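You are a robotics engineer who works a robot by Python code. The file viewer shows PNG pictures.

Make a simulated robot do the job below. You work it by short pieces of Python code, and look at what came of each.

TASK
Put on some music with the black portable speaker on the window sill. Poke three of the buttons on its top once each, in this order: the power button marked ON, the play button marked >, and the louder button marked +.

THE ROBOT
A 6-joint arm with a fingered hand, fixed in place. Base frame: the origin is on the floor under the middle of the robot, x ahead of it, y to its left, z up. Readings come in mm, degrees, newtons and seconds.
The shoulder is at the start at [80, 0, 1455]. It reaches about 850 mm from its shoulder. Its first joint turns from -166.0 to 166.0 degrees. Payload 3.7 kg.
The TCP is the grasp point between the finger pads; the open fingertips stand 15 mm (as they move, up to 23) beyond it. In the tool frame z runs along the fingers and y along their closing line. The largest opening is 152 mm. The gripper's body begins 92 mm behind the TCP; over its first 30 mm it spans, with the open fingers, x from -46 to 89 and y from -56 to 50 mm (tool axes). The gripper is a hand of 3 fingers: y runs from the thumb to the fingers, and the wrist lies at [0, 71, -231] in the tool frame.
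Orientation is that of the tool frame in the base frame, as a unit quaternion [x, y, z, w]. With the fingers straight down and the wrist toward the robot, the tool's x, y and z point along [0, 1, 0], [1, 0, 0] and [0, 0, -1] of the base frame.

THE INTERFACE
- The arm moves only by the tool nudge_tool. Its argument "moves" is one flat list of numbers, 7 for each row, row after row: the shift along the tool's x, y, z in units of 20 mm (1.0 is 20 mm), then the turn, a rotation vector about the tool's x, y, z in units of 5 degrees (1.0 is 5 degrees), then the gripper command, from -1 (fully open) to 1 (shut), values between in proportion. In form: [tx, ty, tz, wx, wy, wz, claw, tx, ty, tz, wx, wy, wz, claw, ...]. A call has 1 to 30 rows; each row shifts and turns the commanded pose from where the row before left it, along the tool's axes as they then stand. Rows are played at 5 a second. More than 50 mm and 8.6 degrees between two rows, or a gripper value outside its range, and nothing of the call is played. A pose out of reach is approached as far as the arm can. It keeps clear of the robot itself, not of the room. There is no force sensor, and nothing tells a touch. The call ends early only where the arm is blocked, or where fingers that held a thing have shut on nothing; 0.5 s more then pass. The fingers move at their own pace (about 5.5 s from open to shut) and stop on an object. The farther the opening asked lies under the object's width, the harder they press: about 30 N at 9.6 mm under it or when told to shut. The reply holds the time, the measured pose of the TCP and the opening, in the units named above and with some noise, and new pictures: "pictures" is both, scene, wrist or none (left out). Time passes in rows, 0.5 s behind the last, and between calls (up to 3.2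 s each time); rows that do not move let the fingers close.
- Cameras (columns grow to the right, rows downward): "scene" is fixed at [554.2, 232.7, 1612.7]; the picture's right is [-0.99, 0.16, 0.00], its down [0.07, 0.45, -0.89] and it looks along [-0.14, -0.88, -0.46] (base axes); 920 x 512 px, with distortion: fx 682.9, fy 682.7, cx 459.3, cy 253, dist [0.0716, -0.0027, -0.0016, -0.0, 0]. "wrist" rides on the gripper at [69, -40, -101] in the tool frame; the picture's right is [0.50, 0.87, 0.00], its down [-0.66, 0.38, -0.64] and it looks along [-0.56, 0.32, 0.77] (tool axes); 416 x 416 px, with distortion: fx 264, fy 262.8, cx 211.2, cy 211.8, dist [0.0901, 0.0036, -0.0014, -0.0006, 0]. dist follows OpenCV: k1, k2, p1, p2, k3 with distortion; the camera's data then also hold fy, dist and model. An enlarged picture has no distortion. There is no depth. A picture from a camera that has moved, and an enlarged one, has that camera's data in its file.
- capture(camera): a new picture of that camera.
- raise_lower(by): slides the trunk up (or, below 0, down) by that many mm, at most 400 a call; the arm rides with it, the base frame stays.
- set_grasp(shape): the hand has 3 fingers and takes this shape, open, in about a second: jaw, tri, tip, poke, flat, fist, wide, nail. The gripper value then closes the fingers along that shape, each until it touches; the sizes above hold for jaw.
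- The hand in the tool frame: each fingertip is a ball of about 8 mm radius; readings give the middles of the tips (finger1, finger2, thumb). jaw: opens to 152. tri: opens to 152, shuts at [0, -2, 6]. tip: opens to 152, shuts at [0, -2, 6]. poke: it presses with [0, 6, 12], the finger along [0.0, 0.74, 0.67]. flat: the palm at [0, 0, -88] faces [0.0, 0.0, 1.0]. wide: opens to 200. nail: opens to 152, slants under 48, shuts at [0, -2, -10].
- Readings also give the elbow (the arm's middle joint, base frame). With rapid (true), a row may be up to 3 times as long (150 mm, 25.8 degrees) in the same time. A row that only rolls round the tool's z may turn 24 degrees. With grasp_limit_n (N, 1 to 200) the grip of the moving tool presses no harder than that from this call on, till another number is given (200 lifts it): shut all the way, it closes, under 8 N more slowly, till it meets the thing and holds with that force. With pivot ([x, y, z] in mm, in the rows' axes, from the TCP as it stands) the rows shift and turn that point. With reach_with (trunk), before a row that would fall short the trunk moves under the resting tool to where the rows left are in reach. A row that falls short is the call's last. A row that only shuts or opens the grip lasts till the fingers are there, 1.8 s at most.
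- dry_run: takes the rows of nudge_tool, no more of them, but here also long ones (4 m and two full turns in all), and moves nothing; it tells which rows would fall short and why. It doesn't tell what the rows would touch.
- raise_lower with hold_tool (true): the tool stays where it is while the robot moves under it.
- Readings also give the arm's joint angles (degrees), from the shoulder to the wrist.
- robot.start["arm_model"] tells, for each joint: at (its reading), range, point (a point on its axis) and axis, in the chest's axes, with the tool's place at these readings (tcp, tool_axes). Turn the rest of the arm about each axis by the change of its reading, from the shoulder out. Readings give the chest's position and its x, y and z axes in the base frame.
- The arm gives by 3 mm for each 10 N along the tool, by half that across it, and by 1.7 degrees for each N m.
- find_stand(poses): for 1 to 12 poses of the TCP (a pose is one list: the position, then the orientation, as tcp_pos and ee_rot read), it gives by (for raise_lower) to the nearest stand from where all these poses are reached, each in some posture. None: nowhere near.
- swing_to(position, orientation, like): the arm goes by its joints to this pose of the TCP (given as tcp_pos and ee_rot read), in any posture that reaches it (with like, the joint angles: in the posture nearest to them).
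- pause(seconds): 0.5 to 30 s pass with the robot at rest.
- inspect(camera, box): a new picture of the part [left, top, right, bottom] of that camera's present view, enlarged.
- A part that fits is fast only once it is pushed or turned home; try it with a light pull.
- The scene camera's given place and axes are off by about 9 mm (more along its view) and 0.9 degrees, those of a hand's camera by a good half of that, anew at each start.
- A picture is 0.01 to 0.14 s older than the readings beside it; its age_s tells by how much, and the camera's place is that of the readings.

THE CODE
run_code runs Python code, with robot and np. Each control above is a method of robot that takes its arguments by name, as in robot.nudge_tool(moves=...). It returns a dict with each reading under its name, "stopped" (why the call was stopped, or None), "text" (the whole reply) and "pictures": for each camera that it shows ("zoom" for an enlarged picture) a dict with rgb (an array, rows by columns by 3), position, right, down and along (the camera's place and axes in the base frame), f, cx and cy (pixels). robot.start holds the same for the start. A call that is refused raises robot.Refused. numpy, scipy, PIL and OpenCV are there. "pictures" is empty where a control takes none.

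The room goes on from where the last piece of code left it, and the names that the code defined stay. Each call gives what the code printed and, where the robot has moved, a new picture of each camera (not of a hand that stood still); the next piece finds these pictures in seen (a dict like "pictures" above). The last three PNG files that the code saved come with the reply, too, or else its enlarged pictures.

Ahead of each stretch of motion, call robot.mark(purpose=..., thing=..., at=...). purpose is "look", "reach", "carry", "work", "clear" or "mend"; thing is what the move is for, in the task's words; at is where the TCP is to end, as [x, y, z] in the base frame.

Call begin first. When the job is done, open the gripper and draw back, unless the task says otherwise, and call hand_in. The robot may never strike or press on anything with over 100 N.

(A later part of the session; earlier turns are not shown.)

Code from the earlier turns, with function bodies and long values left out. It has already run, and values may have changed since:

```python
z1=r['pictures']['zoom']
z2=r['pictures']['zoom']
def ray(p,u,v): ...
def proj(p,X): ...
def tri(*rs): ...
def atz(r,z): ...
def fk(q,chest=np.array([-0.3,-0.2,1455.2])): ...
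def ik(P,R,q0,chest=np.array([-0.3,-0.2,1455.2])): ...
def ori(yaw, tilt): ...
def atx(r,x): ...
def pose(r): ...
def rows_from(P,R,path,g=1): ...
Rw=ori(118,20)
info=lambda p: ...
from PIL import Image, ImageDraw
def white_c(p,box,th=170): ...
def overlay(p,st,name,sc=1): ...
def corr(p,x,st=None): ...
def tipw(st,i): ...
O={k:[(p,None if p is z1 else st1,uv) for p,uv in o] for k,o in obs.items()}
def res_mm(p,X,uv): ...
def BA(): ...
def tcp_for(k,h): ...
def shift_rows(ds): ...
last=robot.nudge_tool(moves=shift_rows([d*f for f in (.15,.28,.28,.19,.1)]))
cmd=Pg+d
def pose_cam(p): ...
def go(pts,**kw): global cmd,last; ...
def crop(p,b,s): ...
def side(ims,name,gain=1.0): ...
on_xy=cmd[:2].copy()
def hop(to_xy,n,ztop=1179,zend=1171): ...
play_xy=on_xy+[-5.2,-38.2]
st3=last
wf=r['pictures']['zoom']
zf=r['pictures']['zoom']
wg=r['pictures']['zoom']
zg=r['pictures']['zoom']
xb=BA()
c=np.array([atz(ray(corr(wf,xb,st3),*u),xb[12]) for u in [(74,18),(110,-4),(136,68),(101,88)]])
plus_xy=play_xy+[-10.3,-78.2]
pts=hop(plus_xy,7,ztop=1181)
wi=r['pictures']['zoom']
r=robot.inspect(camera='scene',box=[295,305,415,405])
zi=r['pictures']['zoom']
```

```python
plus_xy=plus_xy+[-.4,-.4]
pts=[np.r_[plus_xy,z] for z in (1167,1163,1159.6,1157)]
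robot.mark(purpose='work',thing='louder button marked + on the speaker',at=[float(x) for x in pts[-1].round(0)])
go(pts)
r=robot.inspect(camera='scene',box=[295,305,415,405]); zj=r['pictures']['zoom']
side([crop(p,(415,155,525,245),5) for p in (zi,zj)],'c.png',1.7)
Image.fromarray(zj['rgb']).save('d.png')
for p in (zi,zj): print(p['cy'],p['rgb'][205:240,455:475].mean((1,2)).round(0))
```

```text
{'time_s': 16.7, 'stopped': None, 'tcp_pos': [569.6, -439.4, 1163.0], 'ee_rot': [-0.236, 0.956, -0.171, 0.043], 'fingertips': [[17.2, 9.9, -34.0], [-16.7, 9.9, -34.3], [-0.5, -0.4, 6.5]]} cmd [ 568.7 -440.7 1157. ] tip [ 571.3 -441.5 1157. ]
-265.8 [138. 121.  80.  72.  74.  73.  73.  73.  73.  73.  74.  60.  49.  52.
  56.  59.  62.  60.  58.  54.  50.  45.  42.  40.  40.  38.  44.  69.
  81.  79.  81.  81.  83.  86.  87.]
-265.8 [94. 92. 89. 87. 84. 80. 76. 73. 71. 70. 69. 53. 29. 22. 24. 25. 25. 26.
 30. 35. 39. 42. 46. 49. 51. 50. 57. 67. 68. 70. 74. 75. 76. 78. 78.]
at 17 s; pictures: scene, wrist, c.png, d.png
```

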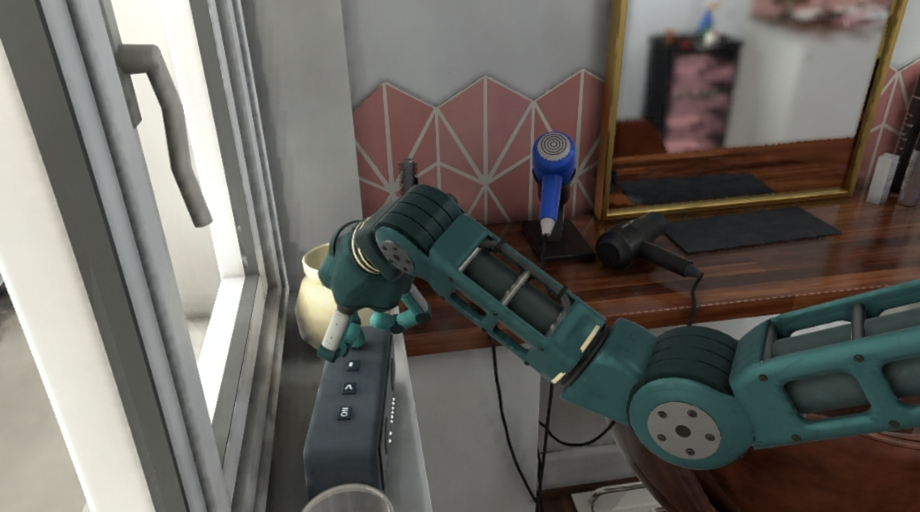

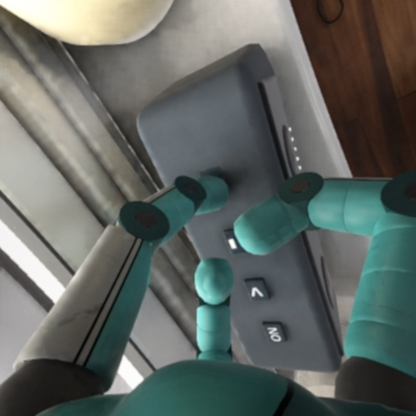

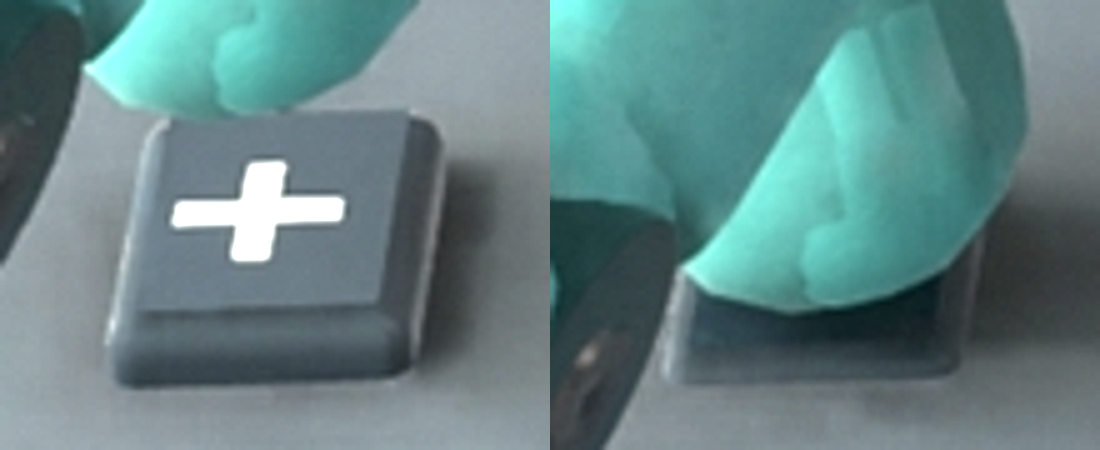

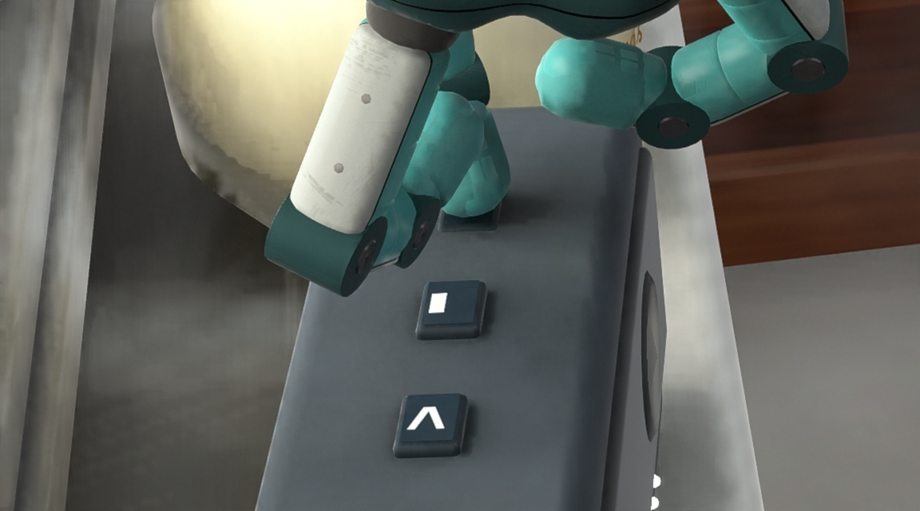

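```python
ds=[(0,0,8),(0,0,14),(-4,1,16),(-11,3,15),(-18,5,11),(-22,6,7),(-22,6,4),(-20,5,2),(-14,3,1),(-7,2,0)]
gs=[1,1,1,1,.5,0,-.5,-1,-1,-1]
mv=[float(x) for d_,g_ in zip(ds,gs) for x in list(Rw.T@np.array(d_)/20)+[0,0,0,g_]]
end=cmd+np.sum(ds,0)
t=robot.dry_run(moves=mv)['text'];print(t)
if t.startswith('every row'):
    robot.mark(purpose='clear',thing='black portable speaker',at=[float(x) for x in end.round(0)])
    last=robot.nudge_tool(moves=mv);cmd=end;print(last['text'])
    r=robot.inspect(camera='scene',box=[220,220,512,512]);zk=r['pictures']['zoom']
    r=robot.inspect(camera='wrist',box=[60,120,300,360])
```

```text
every row is in reach
fingertips at the last pose, as now bent (base frame): [[426.0, -398.0, 1264.0], [456.0, -382.0, 1264.0], [452.0, -410.0, 1230.0]]
time_s: 19.1
tcp_pos: [451.3, -407.9, 1234.8]
ee_rot: [-0.237, 0.956, -0.169, 0.041]
opening: 0.0
shape: poke
fingertips: [[17.2, 9.9, -34.0], [-16.7, 9.9, -34.3], [-0.5, -0.4, 6.5]]
joint angles: [42.5, 41.0, 0.0, 108.6, -16.9, -91.1, -170.3]
elbow: [263.9, -169.1, 1220.7]
joints allow a turn about the tool's z of: [70.0, 0.0]
trunk travel left (down, up): [-815.0, 25.0]
chest position: [-0.1, 0.9, 1456.0]
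chest axes: [[1.0, 0.0, -0.0001], [0.0, 1.0, 0.0], [0.0001, 0.0, 1.0]]
at 19 s; pictures: scene, wrist, 054_zoom.png, 055_zoom.png
```

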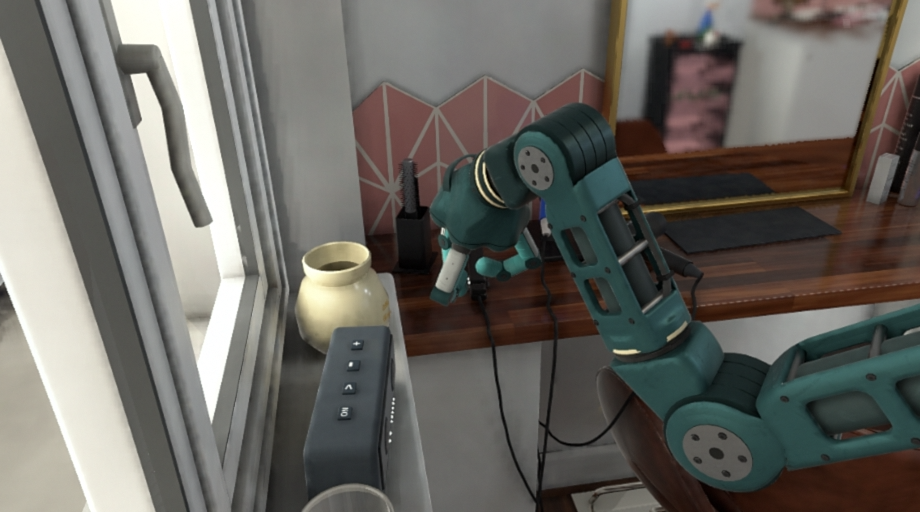

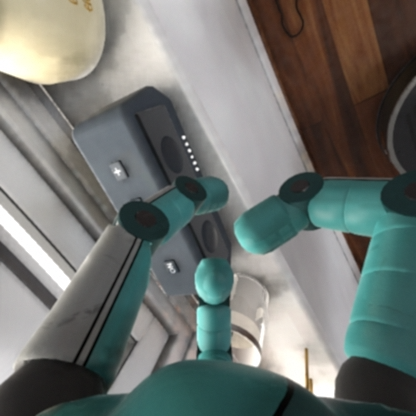

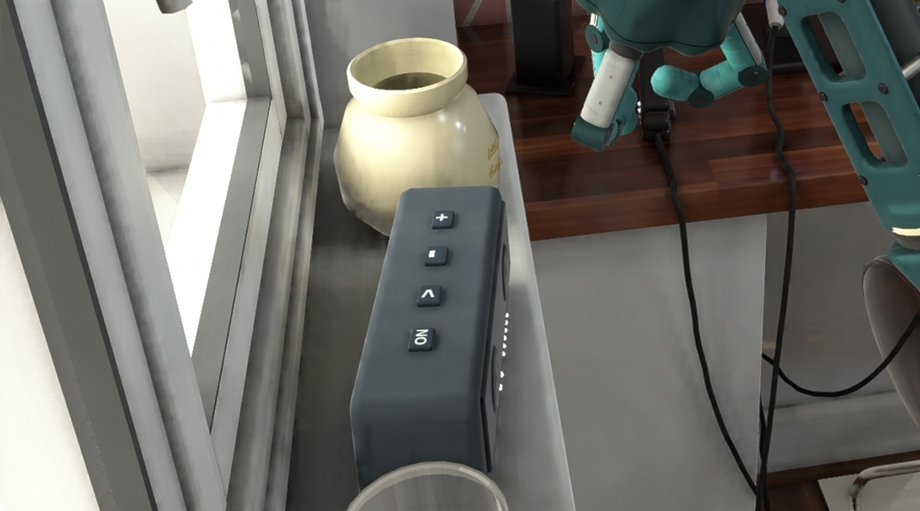

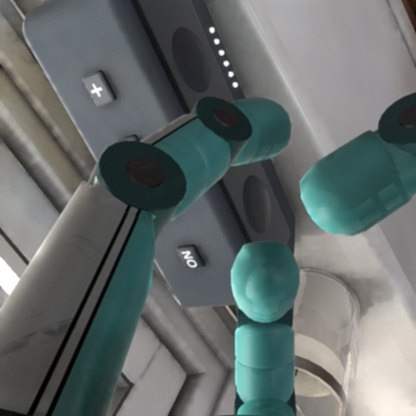

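```python
r=robot.inspect(camera='scene',box=[290,310,430,450]);zl=r['pictures']['zoom']
side([crop(p,(530,300,620,500),4) for p in (z1,zl)],'c.png')
for v_,u_ in [(326,582),(342,580),(357,579),(373,578),(390,577),(407,576),(450,571),(476,569)]:
    print(z1['rgb'][v_,u_],zl['rgb'][v_,u_],z1['rgb'][v_-7:v_+8,u_-7:u_+8].mean((0,1)).round(0),zl['rgb'][v_-7:v_+8,u_-7:u_+8].mean((0,1)).round(0))
r=robot.inspect(camera='wrist',box=[155,120,225,190]);Image.fromarray(r['pictures']['zoom']['rgb']).resize((832,832)).save('d.png')
Image.fromarray(np.clip(np.abs(zk['rgb'].astype(int)-z2['rgb'])*4,0,255).astype('uint8')).save('e.png')
```

```text
[253 255 254] [253 255 254] [122. 124. 122.] [122. 124. 123.]
[255 255 255] [255 255 255] [126. 128. 126.] [125. 127. 126.]
[253 255 255] [253 255 255] [127. 129. 127.] [124. 127. 126.]
[252 255 254] [253 255 255] [127. 129. 127.] [125. 127. 126.]
[255 255 254] [254 255 255] [128. 130. 128.] [126. 128. 127.]
[254 255 254] [254 255 255] [128. 131. 128.] [127. 129. 127.]
[253 255 255] [254 255 255] [141. 143. 141.] [138. 140. 138.]
[255 255 255] [254 255 254] [146. 148. 145.] [142. 143. 141.]
at 19 s; pictures: c.png, d.png, e.png
```

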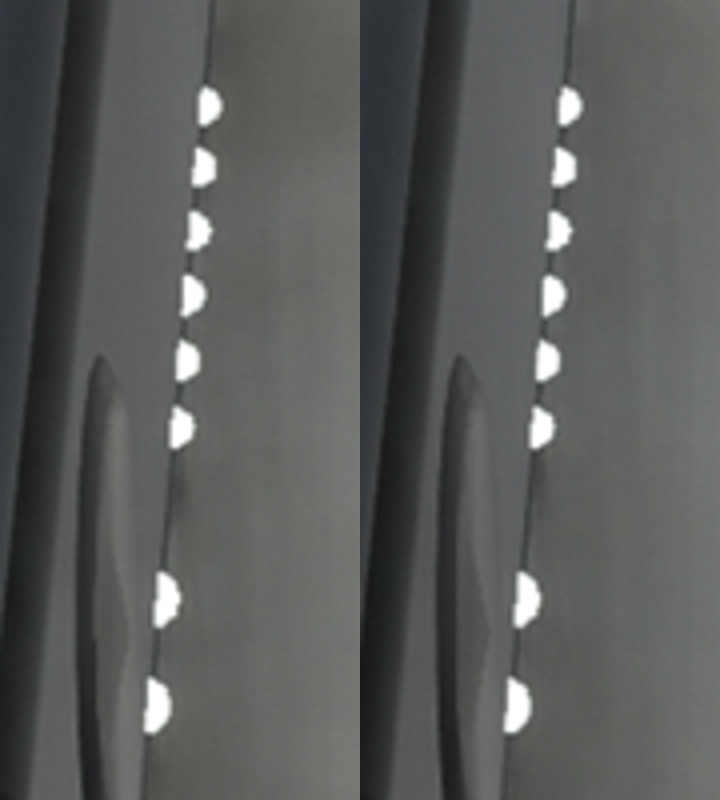

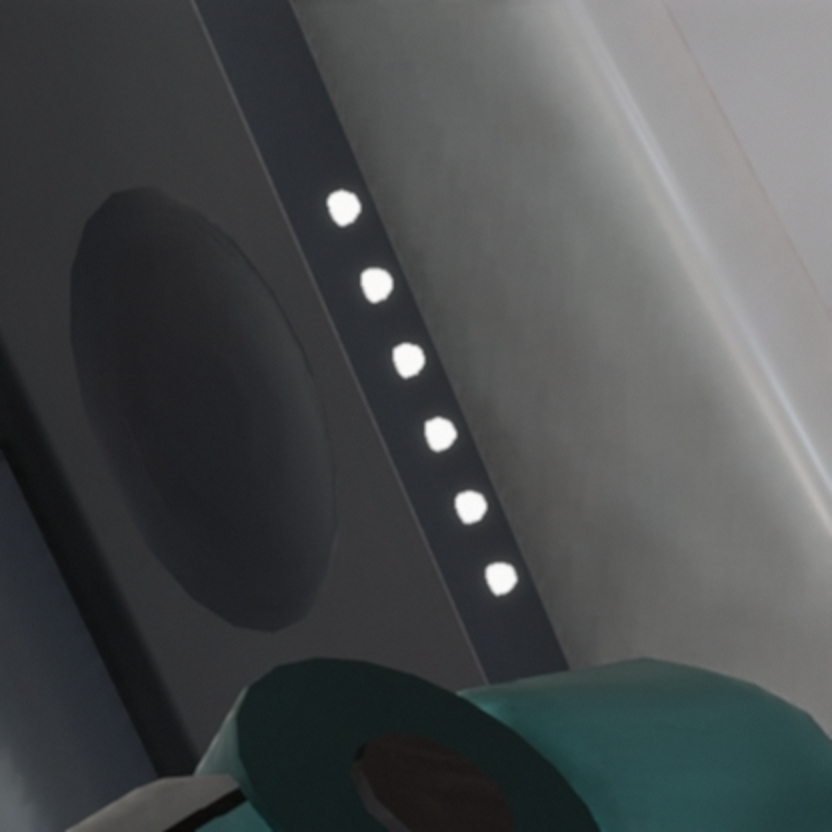

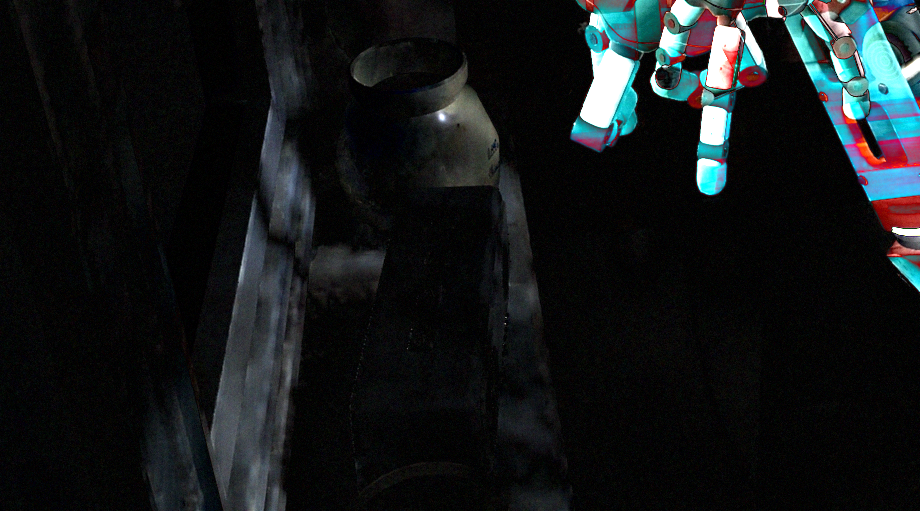

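```python
robot.mark(purpose='clear',thing='black portable speaker',at=[float(x) for x in cmd.round(0)])
last=robot.set_grasp(shape='jaw');print(last['text'])
```

```text
time_s: 20.0
tcp_pos: [451.3, -408.1, 1234.7]
ee_rot: [-0.237, 0.956, -0.169, 0.041]
opening: 147.0
shape: jaw
fingertips: [[70.7, 41.0, 7.8], [-70.9, 41.3, 6.4], [0.4, -81.2, 6.7]]
joint angles: [42.5, 41.0, 0.0, 108.5, -16.9, -91.1, -170.3]
elbow: [262.6, -170.3, 1222.5]
trunk travel left (down, up): [-815.0, 25.0]
chest position: [-0.2, 0.8, 1456.0]
chest axes: [[1.0, 0.0, 0.0], [0.0, 1.0, 0.0002], [0.0, -0.0002, 1.0]]
at 20 s; pictures: scene, wrist
```

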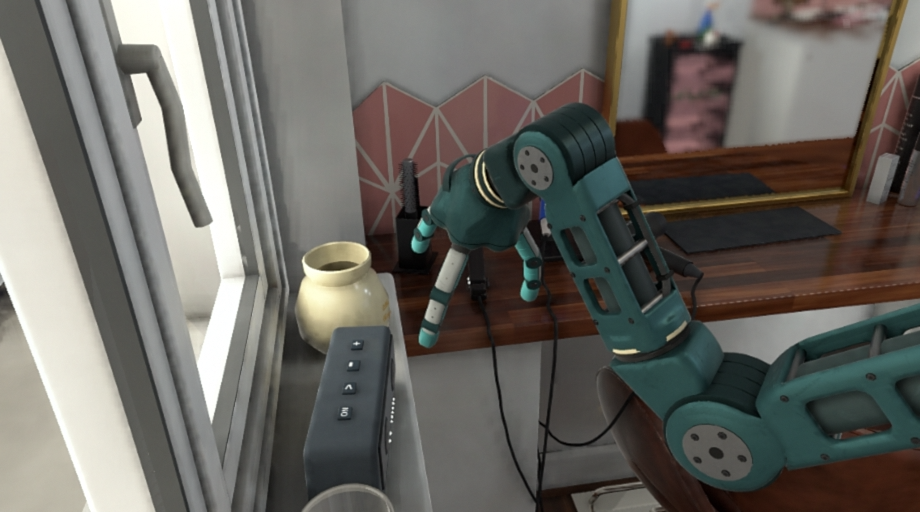

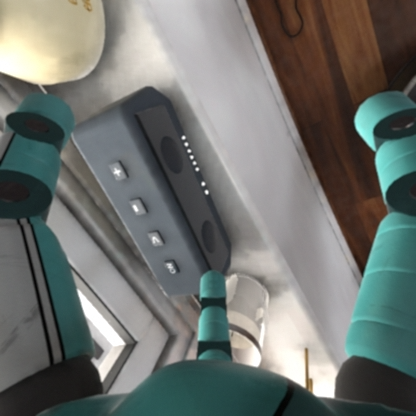

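Request:
hand_in()

```text
Handed in.
```

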